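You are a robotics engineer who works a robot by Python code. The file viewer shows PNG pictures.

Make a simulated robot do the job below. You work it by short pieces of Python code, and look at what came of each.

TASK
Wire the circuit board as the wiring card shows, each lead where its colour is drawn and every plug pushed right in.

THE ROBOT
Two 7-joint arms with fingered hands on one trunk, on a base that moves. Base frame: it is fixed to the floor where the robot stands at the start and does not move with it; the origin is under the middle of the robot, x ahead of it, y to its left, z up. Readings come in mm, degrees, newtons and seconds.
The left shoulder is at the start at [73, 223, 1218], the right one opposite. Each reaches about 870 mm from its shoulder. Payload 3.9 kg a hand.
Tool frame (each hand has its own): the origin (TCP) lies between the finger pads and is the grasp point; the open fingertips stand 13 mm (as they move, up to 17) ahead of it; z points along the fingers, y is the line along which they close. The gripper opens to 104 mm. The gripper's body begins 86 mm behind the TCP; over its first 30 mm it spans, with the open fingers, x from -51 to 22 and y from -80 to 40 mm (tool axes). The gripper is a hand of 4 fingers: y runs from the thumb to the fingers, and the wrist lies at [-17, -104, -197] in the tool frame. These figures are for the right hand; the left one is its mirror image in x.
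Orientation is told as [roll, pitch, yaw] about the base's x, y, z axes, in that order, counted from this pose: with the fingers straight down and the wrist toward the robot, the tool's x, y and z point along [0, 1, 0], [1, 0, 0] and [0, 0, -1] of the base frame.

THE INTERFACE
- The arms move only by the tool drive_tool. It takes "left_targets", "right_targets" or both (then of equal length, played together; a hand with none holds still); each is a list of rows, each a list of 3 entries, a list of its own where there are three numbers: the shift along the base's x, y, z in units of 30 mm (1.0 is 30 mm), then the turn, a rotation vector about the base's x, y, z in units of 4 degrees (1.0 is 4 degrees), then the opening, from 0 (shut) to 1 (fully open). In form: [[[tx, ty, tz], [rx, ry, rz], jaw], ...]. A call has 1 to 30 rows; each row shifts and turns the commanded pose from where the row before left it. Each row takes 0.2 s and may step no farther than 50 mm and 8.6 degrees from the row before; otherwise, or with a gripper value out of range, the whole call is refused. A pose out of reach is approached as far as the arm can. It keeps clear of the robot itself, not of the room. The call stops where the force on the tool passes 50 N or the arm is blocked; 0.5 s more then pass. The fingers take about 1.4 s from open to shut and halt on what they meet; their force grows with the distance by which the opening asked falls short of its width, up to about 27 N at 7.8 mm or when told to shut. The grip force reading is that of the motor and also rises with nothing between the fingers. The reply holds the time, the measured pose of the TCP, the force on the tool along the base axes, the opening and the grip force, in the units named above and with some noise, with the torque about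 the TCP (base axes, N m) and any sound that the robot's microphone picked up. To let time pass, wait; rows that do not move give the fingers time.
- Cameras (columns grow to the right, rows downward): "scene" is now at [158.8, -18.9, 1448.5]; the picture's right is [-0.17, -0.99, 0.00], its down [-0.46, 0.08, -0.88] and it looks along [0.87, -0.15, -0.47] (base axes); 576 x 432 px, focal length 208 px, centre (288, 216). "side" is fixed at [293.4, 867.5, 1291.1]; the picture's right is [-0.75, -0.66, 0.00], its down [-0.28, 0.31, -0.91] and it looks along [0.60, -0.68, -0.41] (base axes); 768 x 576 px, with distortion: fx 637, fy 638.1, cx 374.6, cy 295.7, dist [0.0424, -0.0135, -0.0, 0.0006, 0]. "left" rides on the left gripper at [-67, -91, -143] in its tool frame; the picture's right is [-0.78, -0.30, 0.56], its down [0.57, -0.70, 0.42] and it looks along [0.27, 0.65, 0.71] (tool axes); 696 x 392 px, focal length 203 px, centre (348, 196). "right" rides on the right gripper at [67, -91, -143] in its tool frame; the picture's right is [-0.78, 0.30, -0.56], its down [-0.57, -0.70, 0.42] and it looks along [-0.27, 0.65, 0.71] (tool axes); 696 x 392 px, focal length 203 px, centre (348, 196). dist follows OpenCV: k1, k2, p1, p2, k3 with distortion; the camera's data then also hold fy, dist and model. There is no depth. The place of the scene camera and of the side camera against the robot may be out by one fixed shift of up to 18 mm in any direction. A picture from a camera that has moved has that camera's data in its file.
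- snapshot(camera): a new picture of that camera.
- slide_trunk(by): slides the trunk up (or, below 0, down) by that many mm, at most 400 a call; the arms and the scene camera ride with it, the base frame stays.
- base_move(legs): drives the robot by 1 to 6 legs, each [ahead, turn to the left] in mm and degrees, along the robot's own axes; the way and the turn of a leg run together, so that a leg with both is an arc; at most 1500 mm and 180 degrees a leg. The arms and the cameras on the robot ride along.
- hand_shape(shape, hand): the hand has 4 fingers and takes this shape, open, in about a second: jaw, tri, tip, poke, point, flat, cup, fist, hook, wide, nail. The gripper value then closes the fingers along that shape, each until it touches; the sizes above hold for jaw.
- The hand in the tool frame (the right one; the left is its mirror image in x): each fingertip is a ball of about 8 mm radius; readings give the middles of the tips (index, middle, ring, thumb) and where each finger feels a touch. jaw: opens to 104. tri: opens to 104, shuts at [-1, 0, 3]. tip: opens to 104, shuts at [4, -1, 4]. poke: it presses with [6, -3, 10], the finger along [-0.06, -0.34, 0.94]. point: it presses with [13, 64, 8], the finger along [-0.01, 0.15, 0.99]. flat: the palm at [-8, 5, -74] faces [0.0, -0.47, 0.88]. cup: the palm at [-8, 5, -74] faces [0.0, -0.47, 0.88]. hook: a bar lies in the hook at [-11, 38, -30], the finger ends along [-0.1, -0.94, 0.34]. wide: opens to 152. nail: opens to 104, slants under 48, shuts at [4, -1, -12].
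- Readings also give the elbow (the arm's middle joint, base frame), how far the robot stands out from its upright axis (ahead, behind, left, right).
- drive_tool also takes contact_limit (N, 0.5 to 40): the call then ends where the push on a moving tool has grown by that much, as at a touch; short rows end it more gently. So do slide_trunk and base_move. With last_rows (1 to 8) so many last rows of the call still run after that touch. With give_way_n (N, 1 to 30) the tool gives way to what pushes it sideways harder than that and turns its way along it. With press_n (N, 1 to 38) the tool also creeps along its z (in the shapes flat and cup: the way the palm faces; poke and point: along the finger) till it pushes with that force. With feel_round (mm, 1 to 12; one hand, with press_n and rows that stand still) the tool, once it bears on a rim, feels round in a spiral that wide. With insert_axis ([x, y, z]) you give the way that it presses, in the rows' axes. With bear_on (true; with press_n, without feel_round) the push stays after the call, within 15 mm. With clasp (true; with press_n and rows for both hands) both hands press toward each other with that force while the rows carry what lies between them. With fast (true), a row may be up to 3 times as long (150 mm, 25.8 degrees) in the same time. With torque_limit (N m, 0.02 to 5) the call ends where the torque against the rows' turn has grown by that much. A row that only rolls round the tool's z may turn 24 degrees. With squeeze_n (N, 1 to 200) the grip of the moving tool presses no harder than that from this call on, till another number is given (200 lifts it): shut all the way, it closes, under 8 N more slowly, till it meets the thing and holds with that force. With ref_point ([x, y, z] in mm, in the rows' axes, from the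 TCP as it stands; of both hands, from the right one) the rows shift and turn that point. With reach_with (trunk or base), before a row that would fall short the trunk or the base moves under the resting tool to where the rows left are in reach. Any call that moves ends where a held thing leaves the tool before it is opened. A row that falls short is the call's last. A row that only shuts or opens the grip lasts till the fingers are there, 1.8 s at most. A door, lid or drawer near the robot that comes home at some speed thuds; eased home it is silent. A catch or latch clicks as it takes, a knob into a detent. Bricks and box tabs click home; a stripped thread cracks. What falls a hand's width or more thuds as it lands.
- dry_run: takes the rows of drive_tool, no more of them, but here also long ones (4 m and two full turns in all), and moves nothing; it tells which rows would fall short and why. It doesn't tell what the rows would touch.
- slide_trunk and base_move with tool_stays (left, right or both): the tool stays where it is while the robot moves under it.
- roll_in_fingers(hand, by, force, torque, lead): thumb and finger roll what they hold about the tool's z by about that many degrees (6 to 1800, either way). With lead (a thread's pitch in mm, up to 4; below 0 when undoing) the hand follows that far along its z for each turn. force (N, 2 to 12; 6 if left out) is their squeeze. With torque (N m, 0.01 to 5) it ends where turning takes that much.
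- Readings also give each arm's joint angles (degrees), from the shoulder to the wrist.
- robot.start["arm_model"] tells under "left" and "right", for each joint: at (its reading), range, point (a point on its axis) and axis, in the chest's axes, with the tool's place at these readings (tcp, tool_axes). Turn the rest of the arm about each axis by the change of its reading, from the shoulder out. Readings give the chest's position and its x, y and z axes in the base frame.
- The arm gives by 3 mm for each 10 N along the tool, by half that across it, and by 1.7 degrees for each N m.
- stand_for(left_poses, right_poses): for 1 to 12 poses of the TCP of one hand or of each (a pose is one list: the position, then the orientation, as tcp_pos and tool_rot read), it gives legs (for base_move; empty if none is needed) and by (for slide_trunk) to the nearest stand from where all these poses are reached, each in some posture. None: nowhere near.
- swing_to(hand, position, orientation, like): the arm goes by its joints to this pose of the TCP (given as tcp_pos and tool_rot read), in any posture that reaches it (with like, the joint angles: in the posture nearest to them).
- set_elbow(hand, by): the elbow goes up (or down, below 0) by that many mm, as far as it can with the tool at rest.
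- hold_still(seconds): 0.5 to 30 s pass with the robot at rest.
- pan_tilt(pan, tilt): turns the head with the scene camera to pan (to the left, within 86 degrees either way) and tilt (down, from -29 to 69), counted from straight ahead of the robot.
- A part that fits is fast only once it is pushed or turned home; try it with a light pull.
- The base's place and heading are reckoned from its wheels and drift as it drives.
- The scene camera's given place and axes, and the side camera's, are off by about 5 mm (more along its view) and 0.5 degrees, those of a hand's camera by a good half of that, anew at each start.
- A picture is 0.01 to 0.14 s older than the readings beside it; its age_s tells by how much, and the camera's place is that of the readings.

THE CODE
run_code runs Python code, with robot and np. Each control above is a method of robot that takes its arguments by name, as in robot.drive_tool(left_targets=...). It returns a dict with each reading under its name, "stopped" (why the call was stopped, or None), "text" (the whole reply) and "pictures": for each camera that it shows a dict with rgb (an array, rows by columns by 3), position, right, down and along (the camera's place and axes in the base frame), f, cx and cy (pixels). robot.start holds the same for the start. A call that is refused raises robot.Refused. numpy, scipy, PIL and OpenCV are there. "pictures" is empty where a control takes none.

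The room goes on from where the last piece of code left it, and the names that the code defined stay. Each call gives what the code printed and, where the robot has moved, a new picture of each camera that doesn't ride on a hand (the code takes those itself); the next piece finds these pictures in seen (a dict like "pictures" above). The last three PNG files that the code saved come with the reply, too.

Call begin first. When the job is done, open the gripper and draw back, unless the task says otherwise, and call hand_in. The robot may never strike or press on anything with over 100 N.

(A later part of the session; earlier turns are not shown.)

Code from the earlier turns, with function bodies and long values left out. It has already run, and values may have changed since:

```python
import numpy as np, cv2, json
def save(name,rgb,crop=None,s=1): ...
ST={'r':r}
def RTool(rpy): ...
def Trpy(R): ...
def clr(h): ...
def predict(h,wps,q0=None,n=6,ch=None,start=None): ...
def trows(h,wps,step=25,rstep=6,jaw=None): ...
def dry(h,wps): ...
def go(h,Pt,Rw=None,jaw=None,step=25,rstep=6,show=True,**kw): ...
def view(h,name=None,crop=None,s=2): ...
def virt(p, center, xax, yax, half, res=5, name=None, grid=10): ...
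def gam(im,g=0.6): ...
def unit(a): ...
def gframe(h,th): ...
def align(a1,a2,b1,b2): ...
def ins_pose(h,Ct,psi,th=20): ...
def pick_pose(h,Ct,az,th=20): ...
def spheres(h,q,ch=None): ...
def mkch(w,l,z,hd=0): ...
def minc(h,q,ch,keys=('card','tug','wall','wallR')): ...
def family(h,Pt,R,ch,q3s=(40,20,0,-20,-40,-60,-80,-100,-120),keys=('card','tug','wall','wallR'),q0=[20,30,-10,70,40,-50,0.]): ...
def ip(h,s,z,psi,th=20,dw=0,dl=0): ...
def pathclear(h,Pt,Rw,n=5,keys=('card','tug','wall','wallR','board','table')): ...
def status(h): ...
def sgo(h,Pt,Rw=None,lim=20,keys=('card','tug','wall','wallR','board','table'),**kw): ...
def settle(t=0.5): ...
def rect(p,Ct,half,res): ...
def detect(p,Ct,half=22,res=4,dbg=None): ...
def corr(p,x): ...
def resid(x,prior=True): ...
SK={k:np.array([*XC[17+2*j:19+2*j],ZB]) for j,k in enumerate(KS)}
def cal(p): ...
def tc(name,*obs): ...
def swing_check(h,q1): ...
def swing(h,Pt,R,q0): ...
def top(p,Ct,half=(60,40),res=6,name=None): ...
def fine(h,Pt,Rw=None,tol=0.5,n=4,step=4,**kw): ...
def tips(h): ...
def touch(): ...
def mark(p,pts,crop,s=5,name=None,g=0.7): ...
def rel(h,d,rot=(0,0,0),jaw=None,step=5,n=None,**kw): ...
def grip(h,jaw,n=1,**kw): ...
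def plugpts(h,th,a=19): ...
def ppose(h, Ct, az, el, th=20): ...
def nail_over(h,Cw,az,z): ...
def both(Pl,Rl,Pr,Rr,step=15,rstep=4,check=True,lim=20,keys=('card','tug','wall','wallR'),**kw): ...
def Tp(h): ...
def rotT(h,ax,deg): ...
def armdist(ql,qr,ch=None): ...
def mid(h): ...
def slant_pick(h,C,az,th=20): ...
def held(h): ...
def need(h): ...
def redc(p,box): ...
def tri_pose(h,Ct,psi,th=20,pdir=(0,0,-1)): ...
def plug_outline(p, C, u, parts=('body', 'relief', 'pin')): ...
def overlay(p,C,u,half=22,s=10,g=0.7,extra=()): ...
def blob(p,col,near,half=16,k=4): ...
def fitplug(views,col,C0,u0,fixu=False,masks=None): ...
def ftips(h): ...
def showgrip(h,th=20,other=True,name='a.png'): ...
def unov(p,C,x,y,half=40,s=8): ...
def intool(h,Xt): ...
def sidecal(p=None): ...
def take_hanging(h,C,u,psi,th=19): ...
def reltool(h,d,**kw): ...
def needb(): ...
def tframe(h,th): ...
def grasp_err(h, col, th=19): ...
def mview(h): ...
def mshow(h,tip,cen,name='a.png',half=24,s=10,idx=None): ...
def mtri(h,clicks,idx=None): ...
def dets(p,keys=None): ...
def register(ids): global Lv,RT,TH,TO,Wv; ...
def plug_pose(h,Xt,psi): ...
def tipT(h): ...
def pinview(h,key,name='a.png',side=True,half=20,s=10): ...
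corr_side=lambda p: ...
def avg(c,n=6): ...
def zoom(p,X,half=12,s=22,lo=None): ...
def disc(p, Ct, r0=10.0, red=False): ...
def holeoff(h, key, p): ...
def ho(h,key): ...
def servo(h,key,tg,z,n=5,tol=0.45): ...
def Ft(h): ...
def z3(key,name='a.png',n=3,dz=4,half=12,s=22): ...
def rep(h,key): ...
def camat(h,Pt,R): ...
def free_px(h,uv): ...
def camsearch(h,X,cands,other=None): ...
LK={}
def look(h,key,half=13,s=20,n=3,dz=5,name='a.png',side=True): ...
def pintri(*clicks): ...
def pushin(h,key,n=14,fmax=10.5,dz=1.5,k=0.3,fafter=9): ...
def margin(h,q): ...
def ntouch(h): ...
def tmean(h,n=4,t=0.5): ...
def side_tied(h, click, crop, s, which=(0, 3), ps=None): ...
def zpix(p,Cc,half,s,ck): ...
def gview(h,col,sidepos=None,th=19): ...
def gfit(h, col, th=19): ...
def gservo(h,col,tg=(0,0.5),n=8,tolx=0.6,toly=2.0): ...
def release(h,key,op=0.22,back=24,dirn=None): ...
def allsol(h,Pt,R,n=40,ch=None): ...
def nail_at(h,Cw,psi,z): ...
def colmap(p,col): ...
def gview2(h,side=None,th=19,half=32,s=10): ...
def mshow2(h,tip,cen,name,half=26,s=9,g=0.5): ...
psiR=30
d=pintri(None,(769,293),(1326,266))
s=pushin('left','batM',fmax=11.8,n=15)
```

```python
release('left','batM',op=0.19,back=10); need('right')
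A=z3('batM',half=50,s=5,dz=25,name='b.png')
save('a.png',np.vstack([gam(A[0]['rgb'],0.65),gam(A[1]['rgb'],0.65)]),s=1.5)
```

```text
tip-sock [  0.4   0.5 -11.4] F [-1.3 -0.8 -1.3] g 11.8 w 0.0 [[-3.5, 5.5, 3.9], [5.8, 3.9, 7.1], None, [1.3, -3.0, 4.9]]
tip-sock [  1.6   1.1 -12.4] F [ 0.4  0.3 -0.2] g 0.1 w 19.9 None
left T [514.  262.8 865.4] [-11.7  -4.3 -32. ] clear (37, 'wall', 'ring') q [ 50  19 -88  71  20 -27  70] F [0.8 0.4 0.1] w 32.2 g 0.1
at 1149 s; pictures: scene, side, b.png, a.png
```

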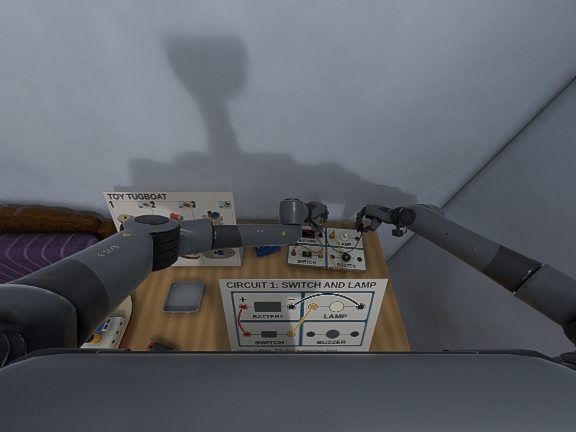

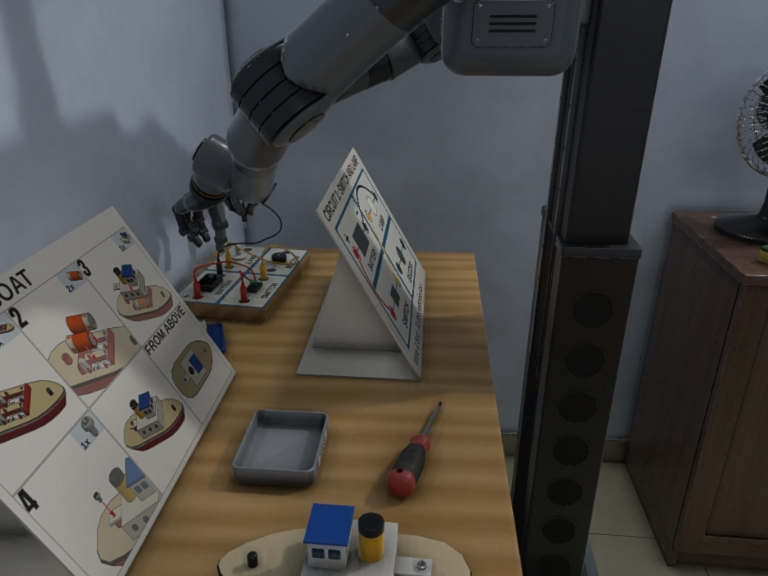

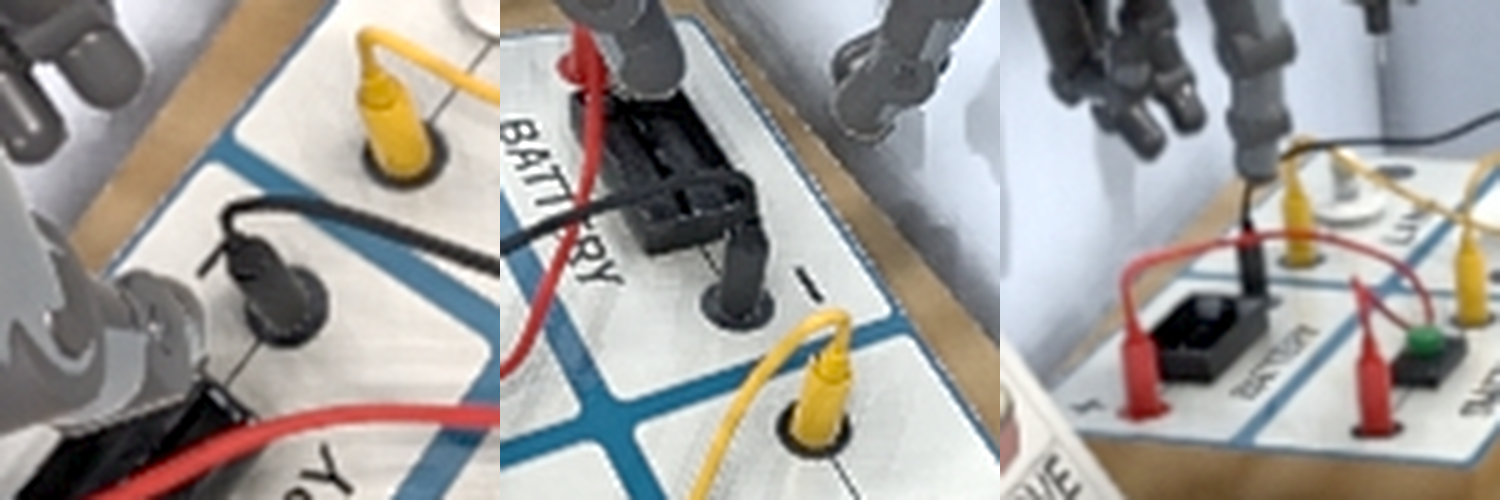

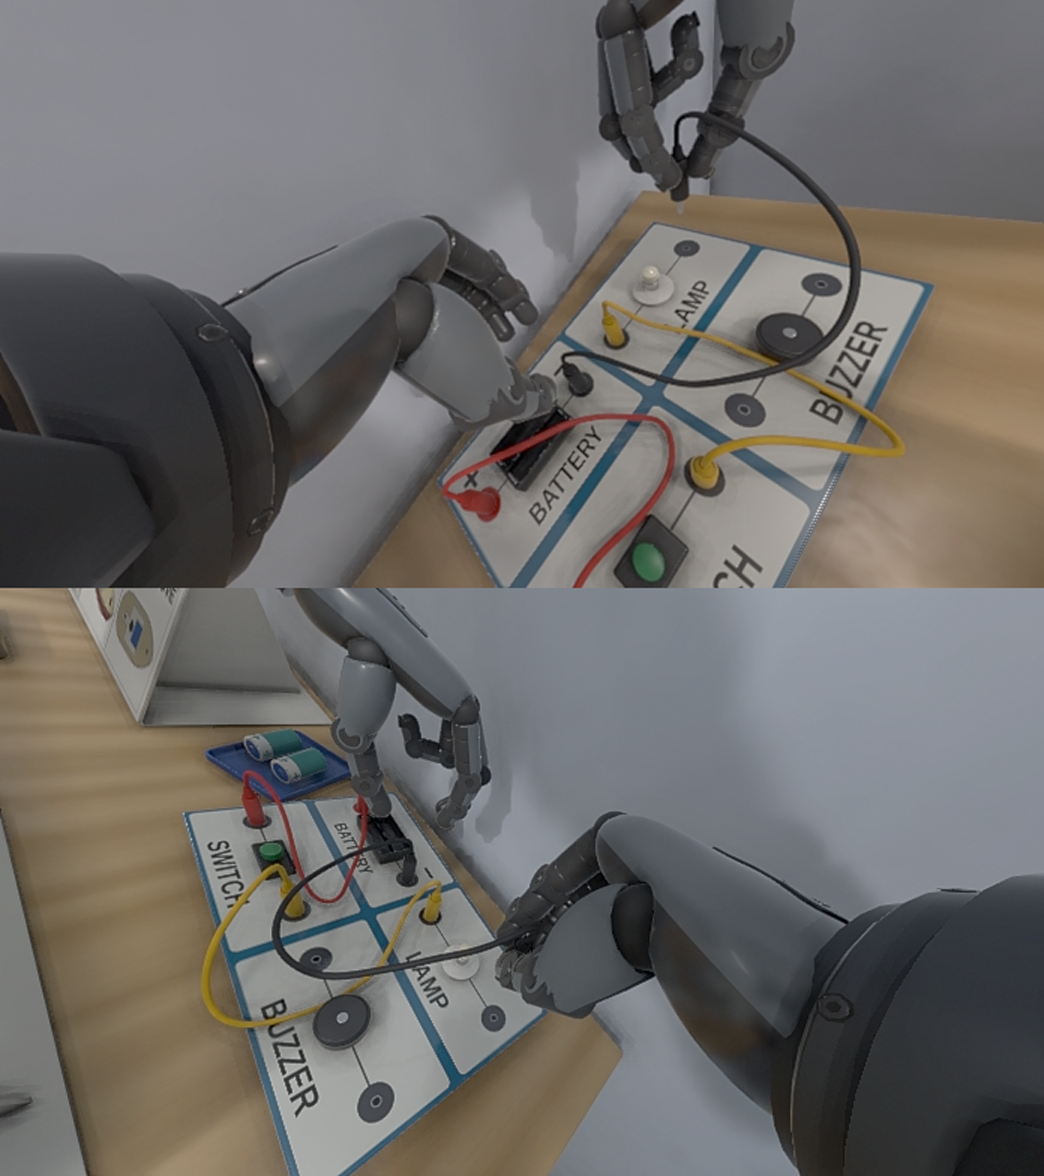

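```python
sgo('left',[495,250,895],RTool([-5,-10,-25]),step=8,rstep=3)
wr=[plug_pose('right',SK['lampR']+[1.9,1.5,dz],psiR) for dz in (30,8,-15)]
qr=predict('right',wr); print(armdist(ST['r']['left_joint angles'],qr))
sgo('right',*wr[0],step=6); need('right')
go('right',*wr[1],step=3,show=False); status('right')
look('right','lampR',dz=8)
save('b.png',np.vstack([gam(LK['c'][0][0]['rgb'],0.65),gam(LK['c'][1][0]['rgb'],0.65)]),s=1.5)
```

```text
left T [493.6 249.5 894.2] [ -4.8  -9.7 -24.9] clear (63, 'card', 'fore') q [ 44  18 -84  79  -1 -45  81] F [ 0.3 -0.8  0.5] w 32.2 g 0.1
-> [495.99 100.7  856.43] err 0.0 q [ 15.  57. -40.  87.  91. -31. -26.] {'board': (74, 'thumb'), 'wall': (56, 'ring')}
-> [495.99 100.7  834.43] err 0.0 q [ 15.  54. -40.  82.  93. -31. -30.] {'board': (52, 'thumb'), 'wall': (56, 'ring')}
-> [495.99 100.7  811.43] err 0.0 q [ 16.  50. -40.  76.  95. -32. -36.] {'table': (60, 'thumb'), 'board': (29, 'thumb'), 'wall': (56, 'ring')}
(114, 'index', 'index')
right T [493.5  99.4 854.7] [15.1 -5.3 29.8] clear (58, 'wall', 'ring') q [ 14  57 -40  87  91 -31 -26] F [ 0.4 -0.9  0.8] w 2.7 g 8.4
right T [496.7 104.7 835.7] [15.  -5.4 30.4] clear (56, 'wall', 'ring') q [ 15  54 -40  82  92 -32 -30] F [-1.2 -0.3  0. ] w 2.7 g 8.1
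left off [ 0.2 -0.2  0. ] 72
right off [2.  0.5 0. ] 61
tip-sock [2.4 5.1 9.4] F [-0.1  0.2  0.2] g 8.1 w 2.7 [[3.8, 3.2, 2.5], [-6.9, 3.0, 5.2], None, [0.0, -4.3, 2.9]]
at 1154 s; pictures: scene, side, a.png, b.png
```

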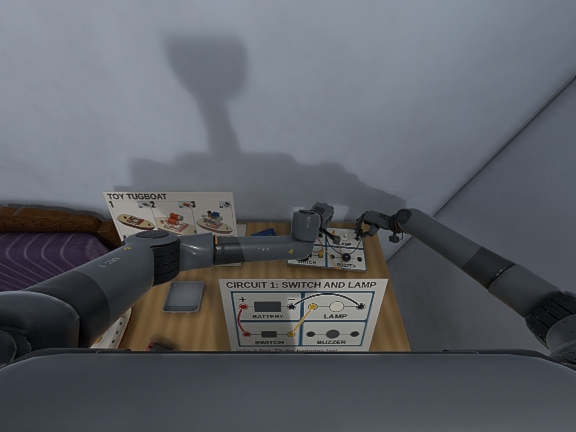

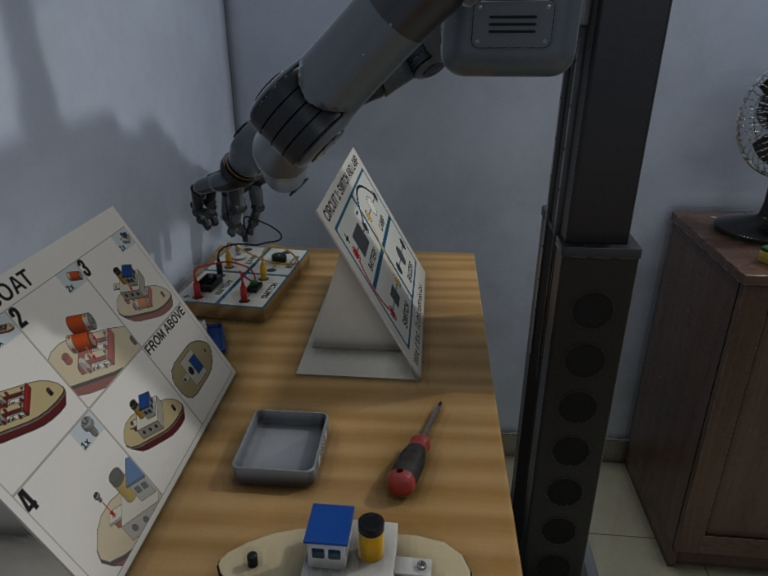

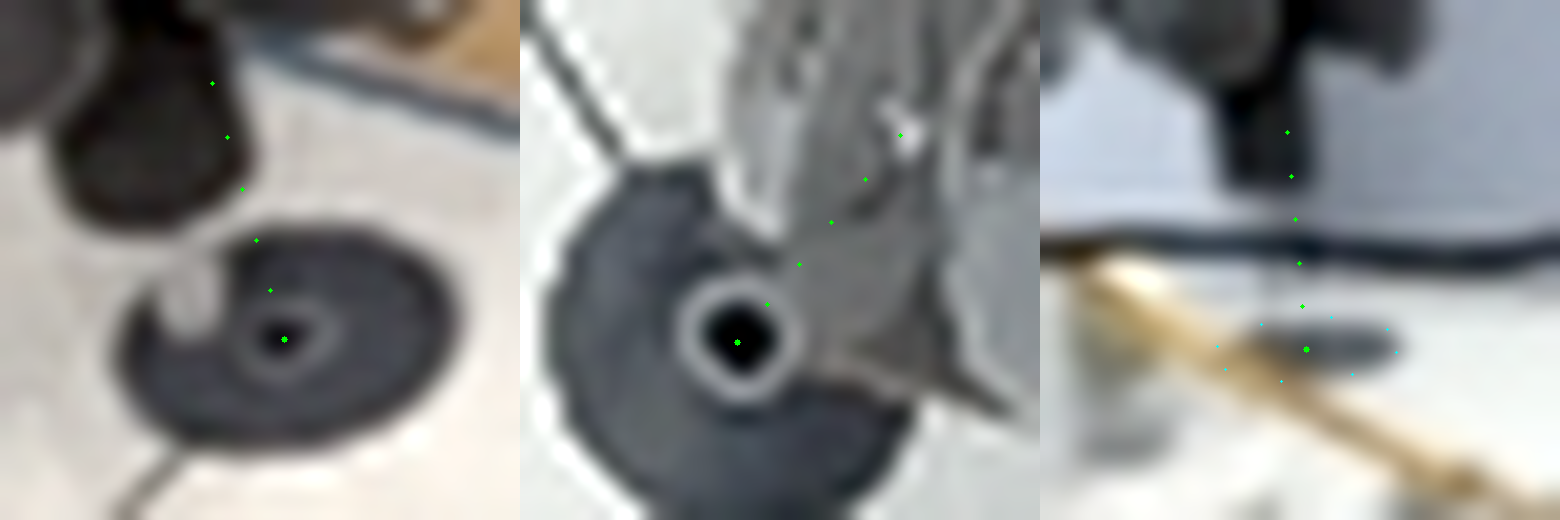

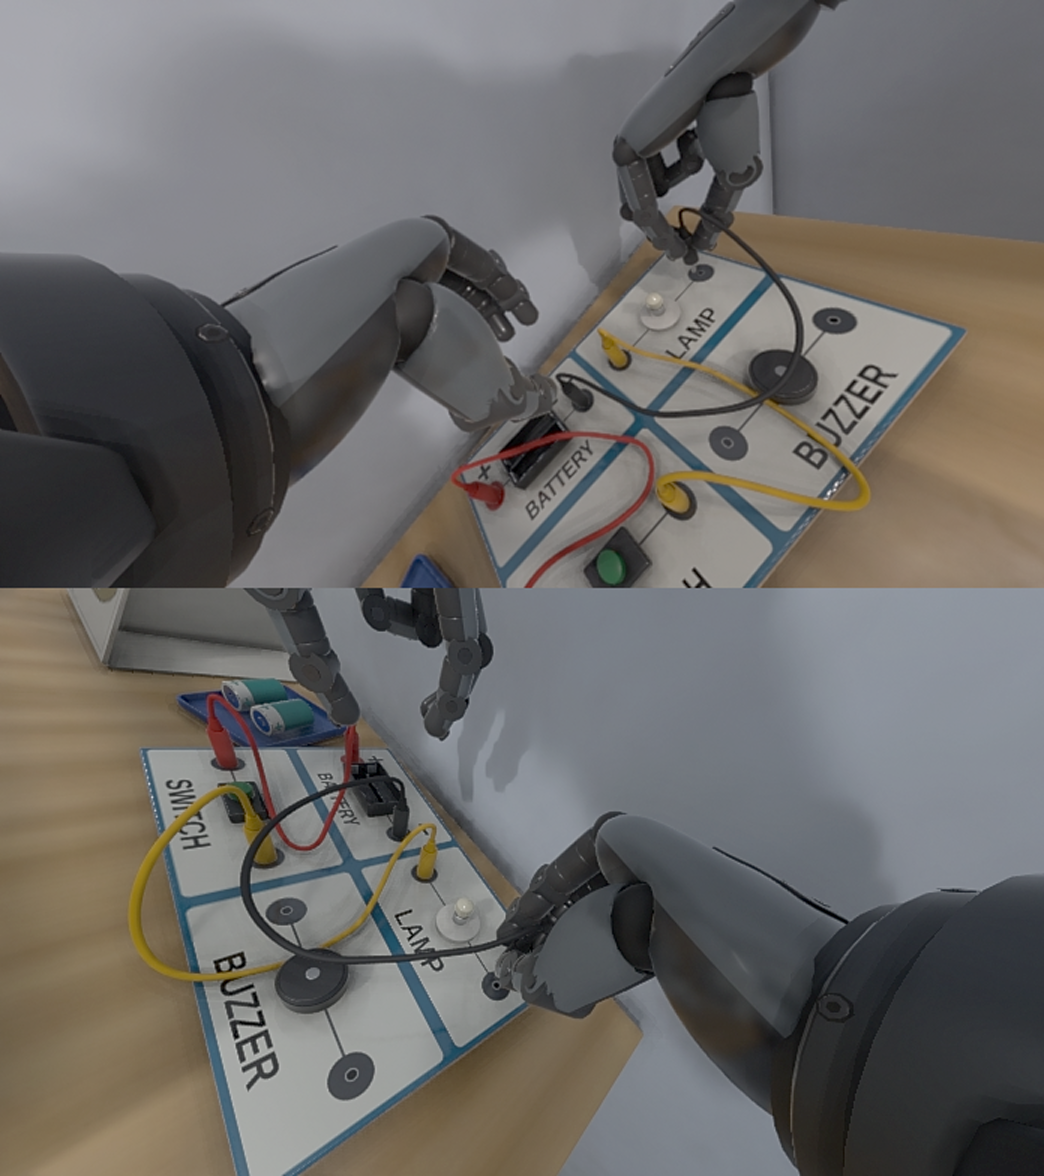

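```python
d=pintri((192,322),None,(1271,305)); d2=pintri((153,170),None,(1258,178))
LK['soff']=np.array([0.2,0,4.6])
rel('right',[-1.6,-4.6,-4],step=1,contact_limit=2); look('right','lampR',dz=6)
```

```text
pin-hole [1.8 5.  6.9] [0.1, 0.1]
pin-hole [ 2.   4.5 21.2] [0.3, 0.3]
left off [ 0.2 -0.2  0. ] 68
right off [1.2 1.8 0. ] 52
tip-sock [ 0.9 -1.1  4.5] F [ 0.   0.  -0.7] g 8.1 w 2.7 [[4.0, 2.7, 3.6], [-7.0, 3.1, 5.4], None, [-1.7, -4.6, 1.6]]
at 1156 s; pictures: scene, side, a.png
```

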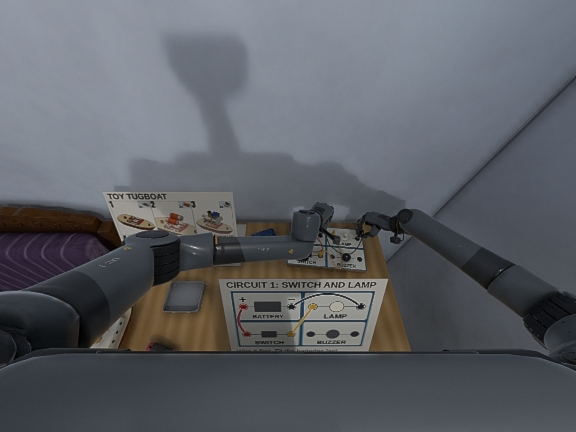

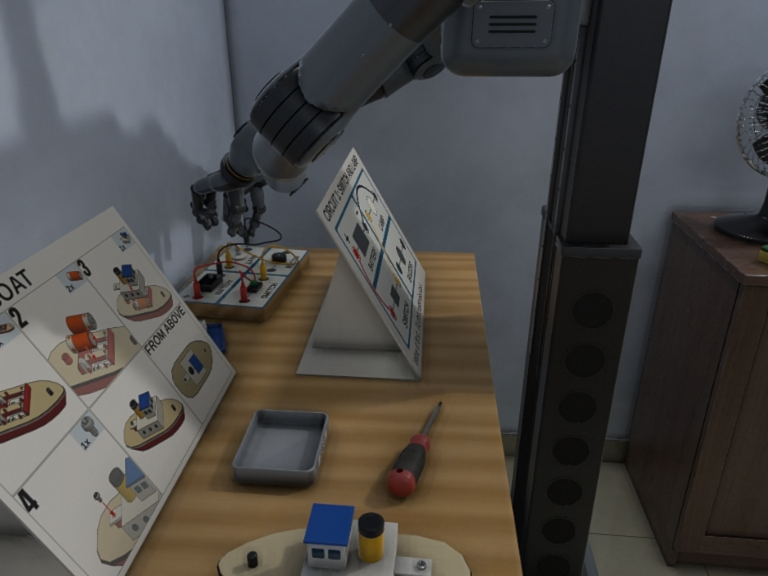

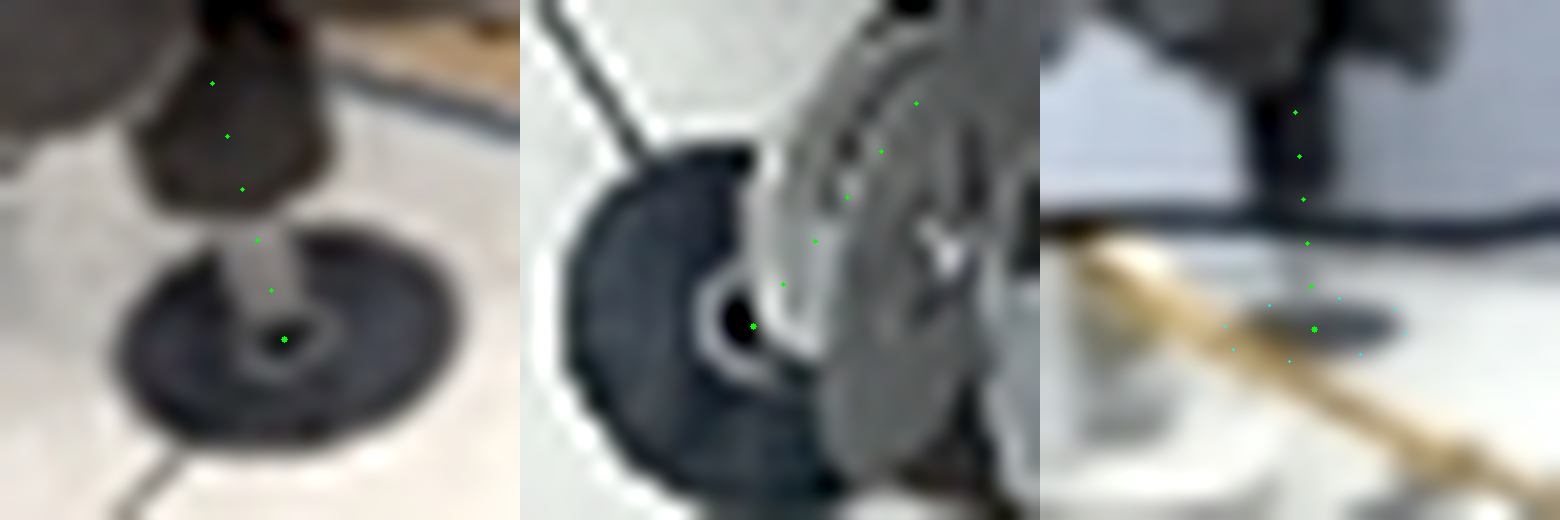

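```python
d=pintri((272,303),None,(1301,295)); d2=pintri((234,158),None,(1292,180))
m_=(d+d2)/2; c=np.clip(-m_[:2]*0.8,-1.2,1.2); print(c)
rel('right',[c[0],c[1],-1.2],step=0.7,contact_limit=2); look('right','lampR',dz=6)
```

```text
pin-hole [0.6 0.1 3.8] [0.6, 0.6]
pin-hole [ 1.  -0.8 16.8] [0.3, 0.3]
[-0.63585199  0.25646823]
left off [ 0.2 -0.3  0. ] 61
right off [-0.2  0.2  0. ] 48
tip-sock [1.1 0.  3.8] F [-0.1  0.1 -0.2] g 8.3 w 2.7 [[4.3, 2.7, 2.4], [-7.1, 3.4, 5.1], None, [-0.4, -4.8, 2.8]]
at 1158 s; pictures: scene, side, a.png
```

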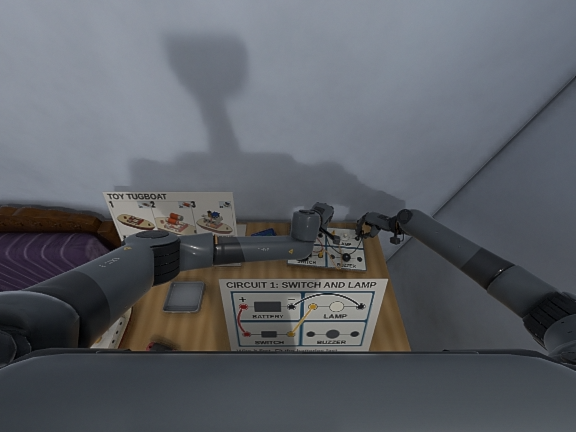

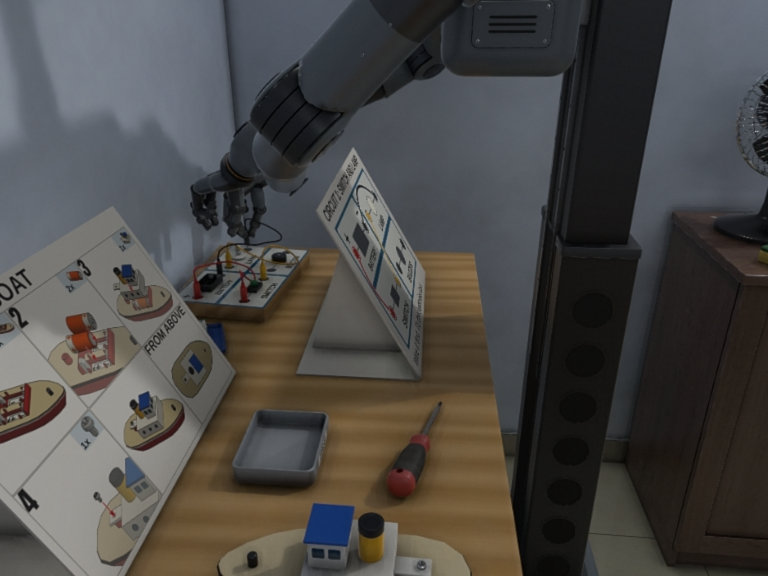

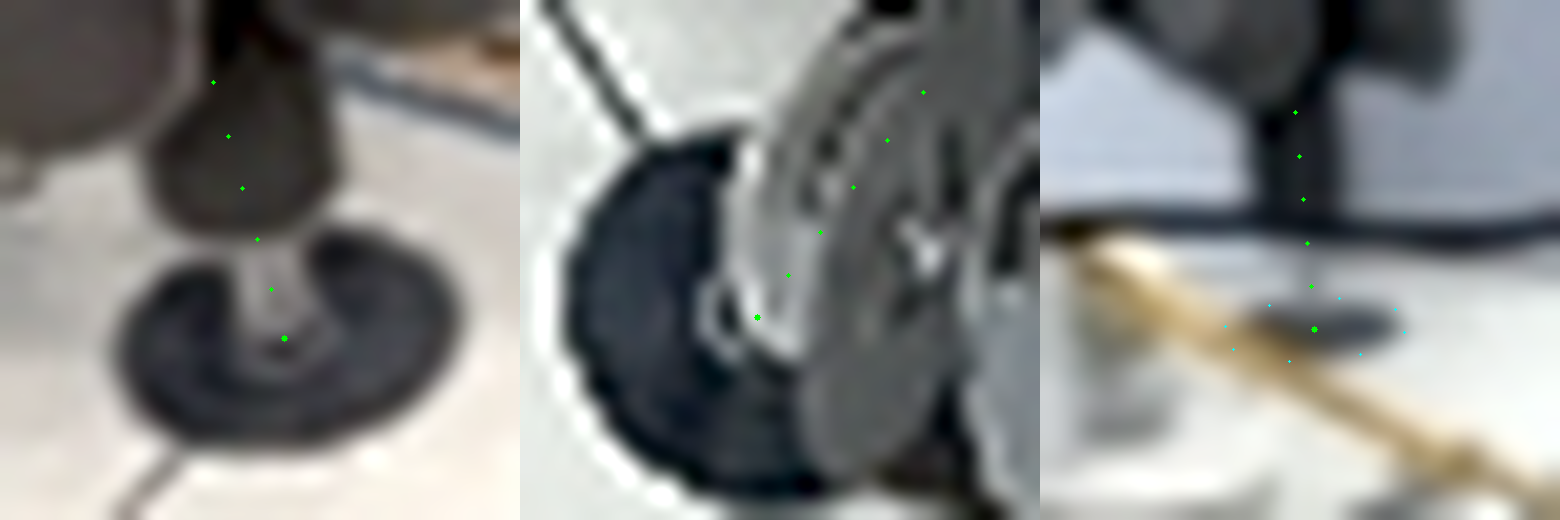

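```python
import inspect
status('right'); status('left')
print(SK)
```

```text
right T [495.2  99.3 830.2] [15.  -5.3 30.3] clear (57, 'wall', 'ring') q [ 15  53 -39  81  94 -32 -32] F [-0.1  0.1 -0.2] w 2.7 g 8.3
left T [493.7 249.8 893.7] [ -4.8  -9.7 -25. ] clear (63, 'card', 'fore') q [ 44  18 -84  79  -1 -45  81] F [-0.3  0.2 -0.2] w 32.2 g 0.0
{'batP': array([515.45447268, 352.1113547 , 789.6       ]), 'batM': array([506.2322324 , 248.65769877, 789.6       ]), 'lampL': array([502.10759715, 202.87989257, 789.6       ]), 'lampR': array([493.30518501,  99.37058529, 789.6       ]), 'swL': array([425.82119044, 360.21764165, 789.6       ]), 'swR': array([416.69750768, 256.65189052, 789.6       ]), 'bzL': array([412.51991813, 210.88713961, 789.6       ]), 'bzR': array([403.19742476, 107.08230117, 789.6       ])}
at 1158 s; pictures: none, as the robot has not moved
```

```python
rel('right',[0,0,-7],step=0.6,contact_limit=2); look('right','lampR')
```

```text
stop: stopped in row 12 (right hand): the force on the tool changed by as much as was asked; the commanded pose now 
left off [ 0.2 -0.3  0. ] 55
right off [1.  0.5 0. ] 42
tip-sock [ 2.1 -0.3 -1.9] F [-0.3 -0.  -0.4] g 8.6 w 2.4 [[4.3, 3.1, 2.8], [-6.9, 2.9, 4.9], None, [-1.5, -5.1, 2.7]]
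at 1161 s; pictures: scene, side, a.png
```

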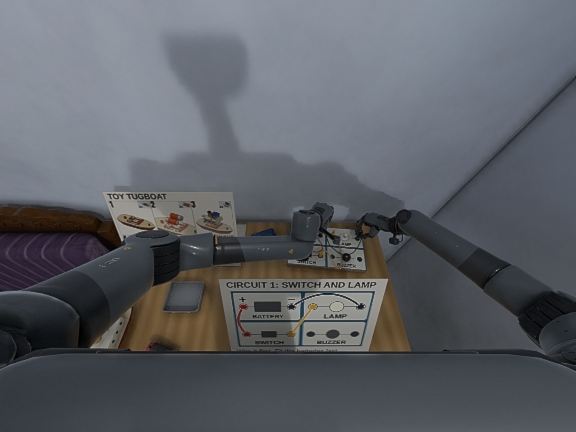

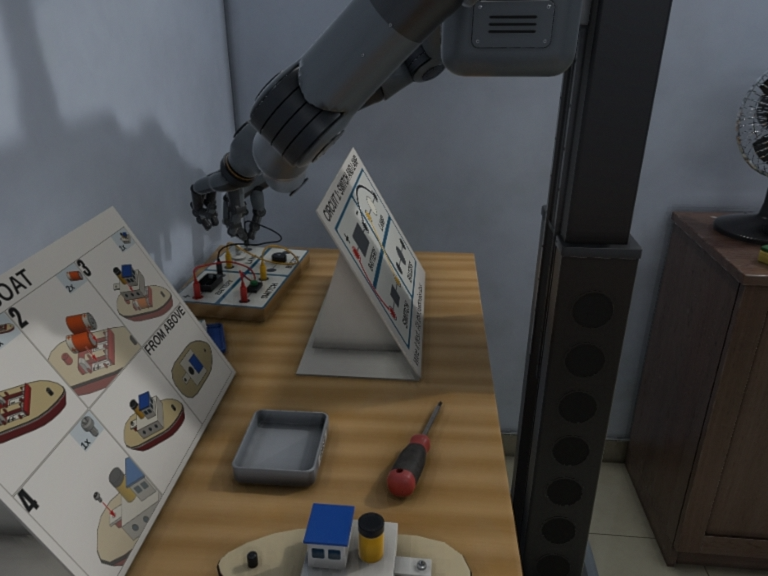

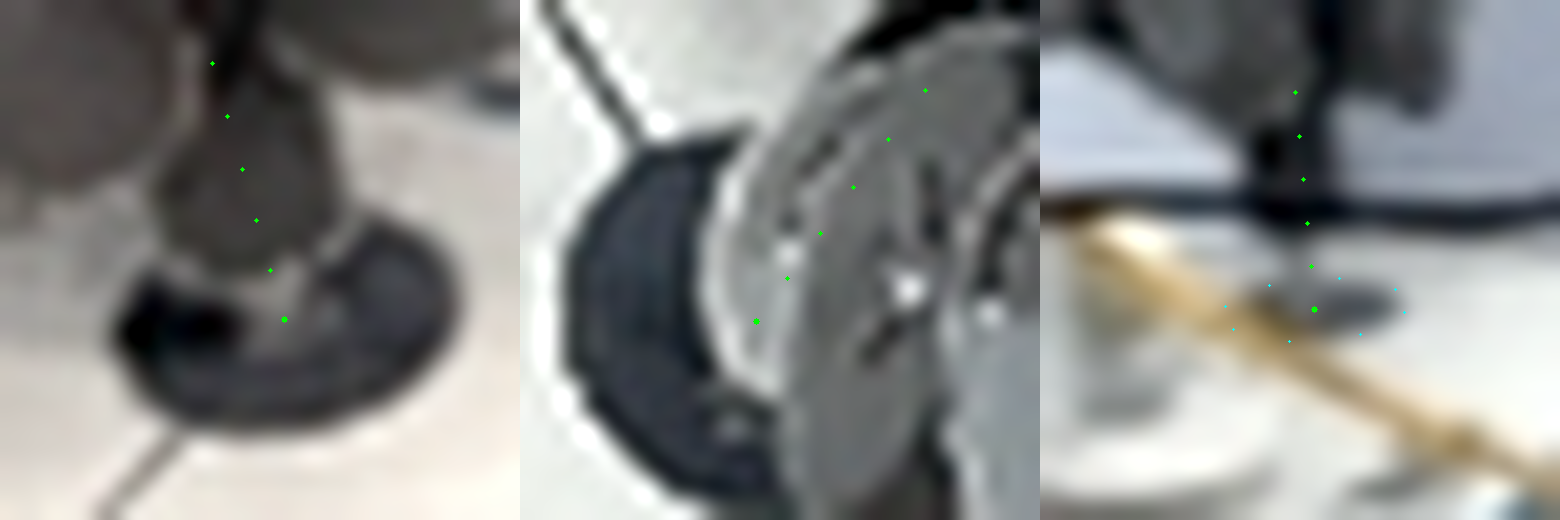

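```python
s=pushin('right','lampR',fmax=11.8,n=15); print(s); A=z3('lampR',half=16,s=16)
```

```text
tip-sock [ 2.2 -0.6 -2.4] F [-0.1 -0.7  1.6] g 11.9 w 2.6 [[4.9, 2.9, 2.7], [-6.7, 2.8, 5.9], None, [-1.1, -5.2, 2.9]]
tip-sock [ 2.2  0.4 -4.6] F [-0.8  0.   2.2] g 11.9 w 3.0 [[3.4, 2.6, 2.5], [-6.6, 3.2, 6.3], None, [-1.2, -5.2, 2.6]]
tip-sock [ 2.  -0.5 -5.9] F [-0.7  0.1  3.7] g 11.7 w 3.1 [[3.6, 3.4, 3.2], [-7.2, 3.0, 6.9], None, [-1.6, -5.3, 2.4]]
tip-sock [ 2.1 -0.5 -6.2] F [-1.1  0.4  6.3] g 11.6 w 3.2 [[4.4, 3.1, 2.6], [-7.4, 2.5, 6.4], None, [-1.4, -5.1, 3.4]]
tip-sock [ 1.5 -0.3 -5.4] F [-0.  -0.   8.2] g 11.6 w 3.2 [[3.7, 3.8, 3.0], [-6.0, 3.7, 6.9], None, [-0.5, -5.1, 2.7]]
tip-sock [ 1.2 -0.7 -7.3] F [-0.8  1.3  8. ] g 11.9 w 3.2 [[4.1, 3.2, 3.3], [-7.2, 3.0, 6.7], None, [-1.7, -4.5, 2.9]]
tip-sock [ 2.  -0.4 -8.8] F [-0.6  0.3  9.5] g 12.2 w 3.2 [[3.6, 2.2, 3.2], [-7.3, 3.0, 6.4], None, [0.0, -5.2, 3.1]]
tip-sock [ 1.3 -0.5 -9.1] F [-1.4  1.5 12.1] g 11.3 w 3.2 [[3.6, 3.1, 3.0], [-6.5, 2.7, 7.2], None, [0.7, -4.9, 2.5]]
False
at 1170 s; pictures: scene, side, a.png
```

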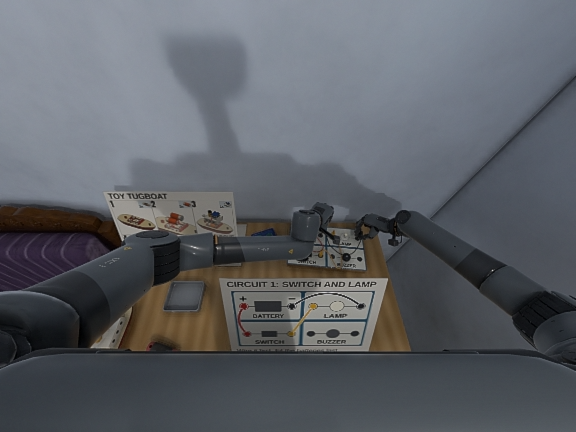

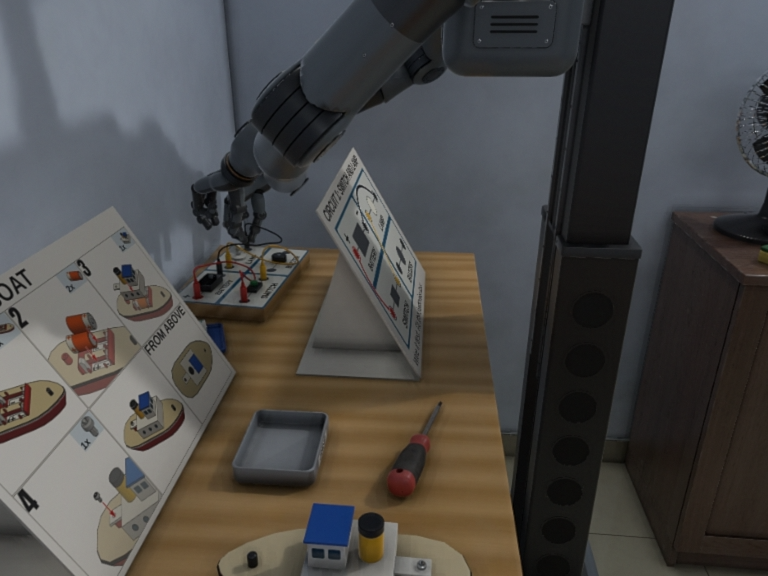

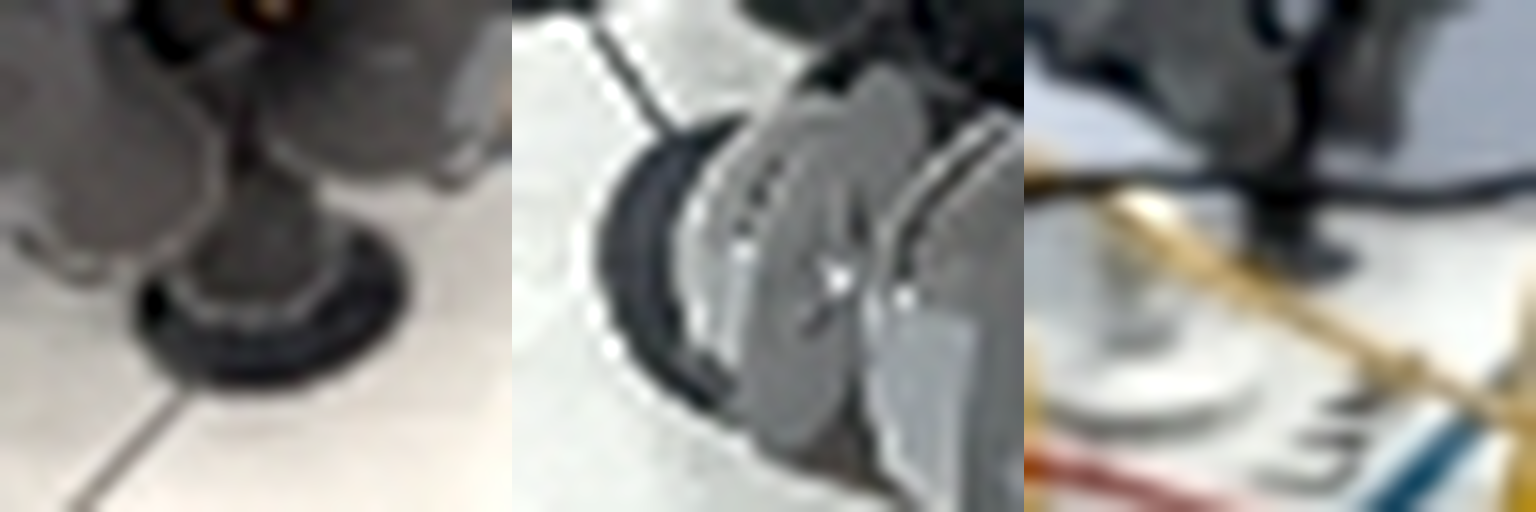

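```python
look('right','lampR'); print(ST['r']['text'])
```

```text
left off [-0.1  0.3  0. ] 47
right off [0.8 1.  0. ] 36
tip-sock [ 1.3 -0.6 -9.1] F [-1.6  1.4 12.1] g 12.1 w 3.2 [[3.6, 3.1, 2.8], [-6.8, 2.4, 7.2], None, [0.3, -5.1, 2.6]]
time_s: 1170.8
left_tcp_pos: [1273.2, 188.9, 895.3]
left_tool_rot: [-4.8, -9.8, 11.4]
left_ft_force: [0.6, -0.3, 0.3]
left_mean force: [-0.09, -0.18, 0.05]
left_moment: [0.02, -0.01, 0.0]
left_width: 32.2
left_finger_force: 0.1
left_shape: tri
left_fingertips: [[-8.6, 24.1, 4.2], [10.9, 24.9, 4.3], [29.6, -7.0, -53.6], [0.0, -24.7, 3.1]]
left_joint angles: [44.1, 17.8, -83.6, 79.2, -0.9, -44.6, 81.1]
left_elbow: [843.4, 360.4, 1164.8]
right_tcp_pos: [1365.1, 66.9, 817.3]
right_tool_rot: [14.9, -5.6, 66.8]
right_ft_force: [-2.5, -0.4, 12.0]
right_mean force: [-2.07, 0.16, 12.07]
right_moment: [-0.02, -0.01, 0.02]
right_width: 3.2
right_finger_force: 12.1
right_shape: tri
right_fingertips: [[7.4, 6.7, 3.8], [-10.9, 7.2, 3.0], [-30.8, -4.9, -64.6], [-0.2, -10.8, 2.3]]
right_touch: [[3.6, 3.1, 2.8], [-6.8, 2.4, 7.2], -, [0.3, -5.1, 2.6]]
right_joint angles: [15.4, 50.4, -38.4, 77.2, 94.9, -32.4, -36.2]
right_elbow: [1152.2, -264.1, 1179.4]
trunk travel left (down, up): [-815.0, 125.0]
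robot x, y, heading: [760.5, -17.0, 36.5]
stands out: [594.0, 241.0, 324.0, 505.0]
chest position: [762.1, -19.5, 1362.9]
chest axes: [[0.8037, 0.5951, 0.0015], [-0.5951, 0.8037, -0.0008], [-0.0017, -0.0002, 1.0]]
head pan, tilt: [0.0, 55.1]
at 1171 s; pictures: scene, side, a.png
```

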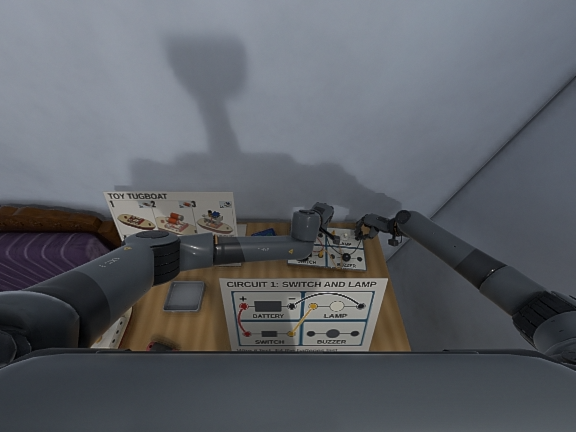

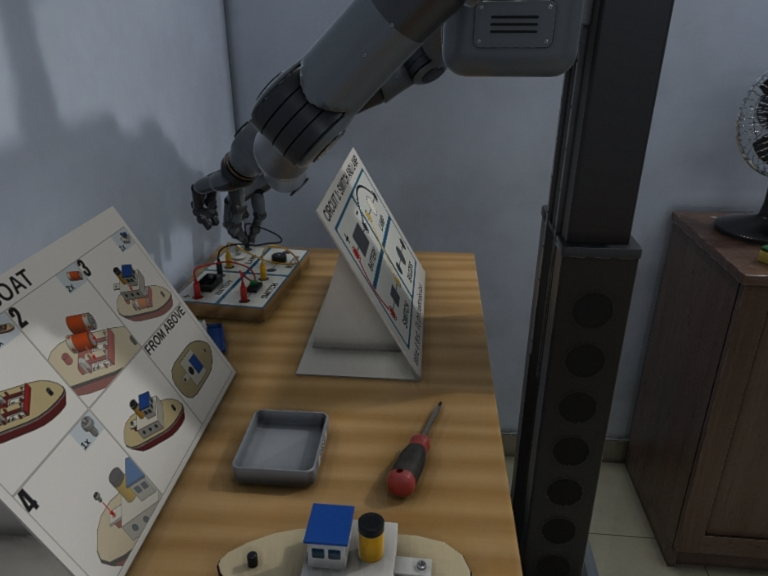

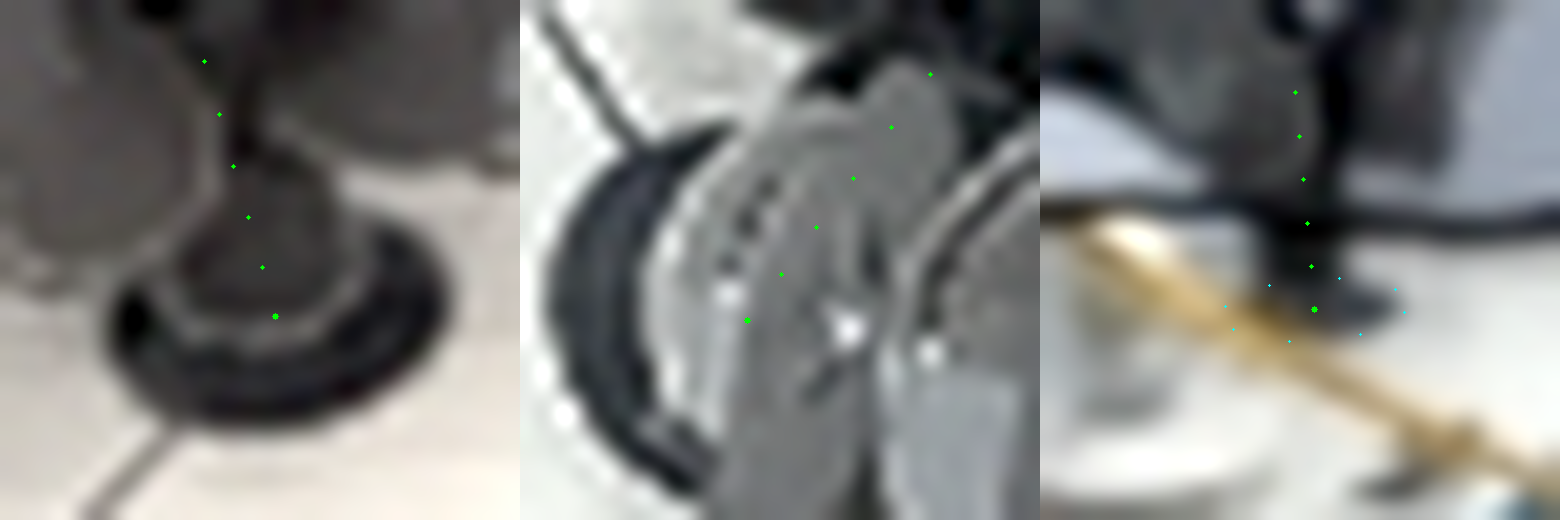

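```python
s=pushin('right','lampR',fmax=14.5,n=4,dz=1.2); print(s); look('right','lampR')
```

```text
>> heard: snap
tip-sock [  0.7  -0.3 -12.1] F [0.3 0.3 6.7] g 11.9 w 3.2 [[4.1, 3.1, 3.2], [-6.9, 4.2, 8.5], None, [0.7, -4.9, 2.8]]
SNAP
tip-sock [  0.7  -0.2 -12.5] F [-0.1  0.5  7.2] g 12.0 w 3.2 [[4.2, 3.6, 3.2], [-7.2, 3.6, 8.0], None, [0.2, -4.9, 3.4]]
tip-sock [  0.6   0.3 -12.8] F [-1.5  0.9  9.4] g 11.8 w 2.2 [[4.1, 2.3, 2.4], [-7.0, 2.9, 5.4], None, [-1.6, -4.9, 3.5]]
True
left off [-0.1  0.3  0. ] 36
right off [ 0.1 -0.4  0. ] ['bzR', 'lampL']
tip-sock [  0.7   0.3 -12.8] F [-2.1  1.7  9.9] g 12.4 w 2.2 [[3.5, 3.0, 2.4], [-6.9, 2.9, 6.3], None, [-0.6, -4.3, 2.3]]
at 1175 s; pictures: scene, side, a.png
```

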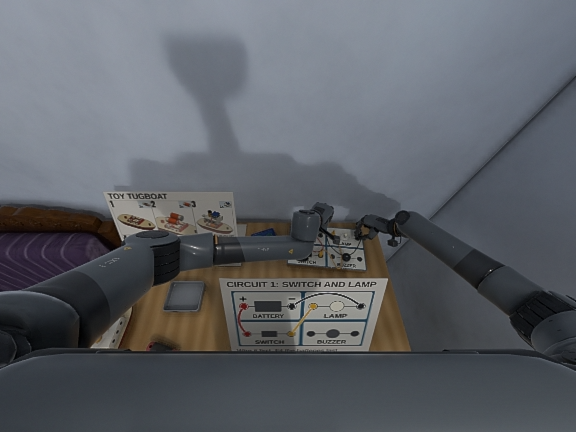

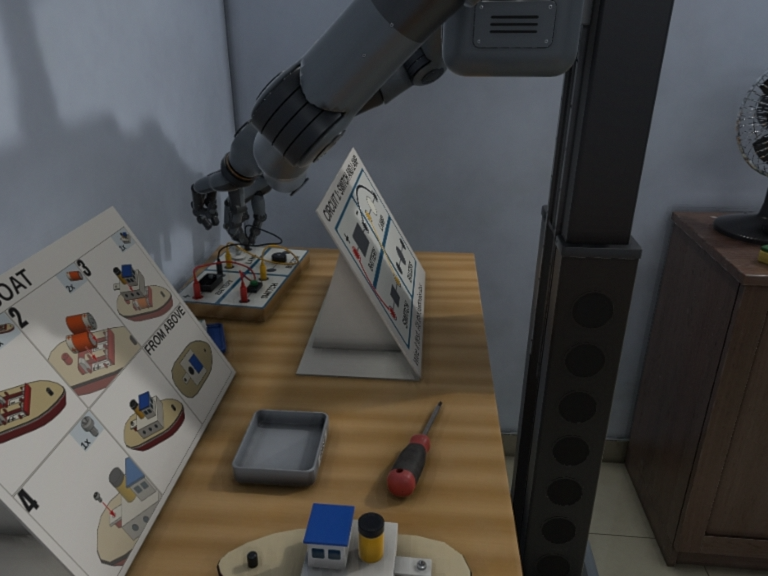

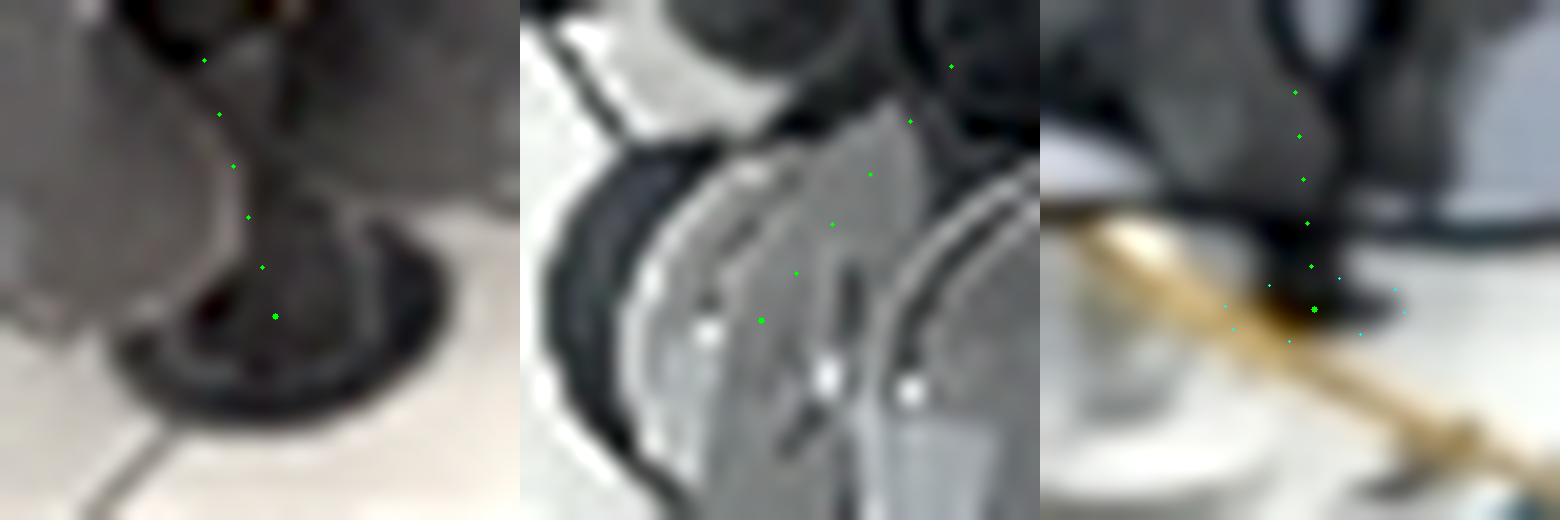

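```python
release('right','lampR',op=0.2,back=12); A=z3('lampR',half=30,s=9,dz=15)
```

```text
tip-sock [ -0.4  -0.1 -12. ] F [ 0.2 -0.2 -1.4] g 11.5 w 0.8 [[3.7, 3.0, 2.8], [-6.9, 4.9, 8.2], None, [-1.3, -5.1, 3.7]]
tip-sock [ -0.5   0.1 -11.9] F [-0.2 -0.4  0. ] g 0.0 w 20.1 None
right T [502.1  85.2 866.8] [15.  -5.3 30.5] clear (51, 'wall', 'ring') q [ 15  57 -36  85  93 -35 -29] F [-0.7  0.1  0.7] w 31.7 g 0.1
at 1188 s; pictures: scene, side, a.png
```

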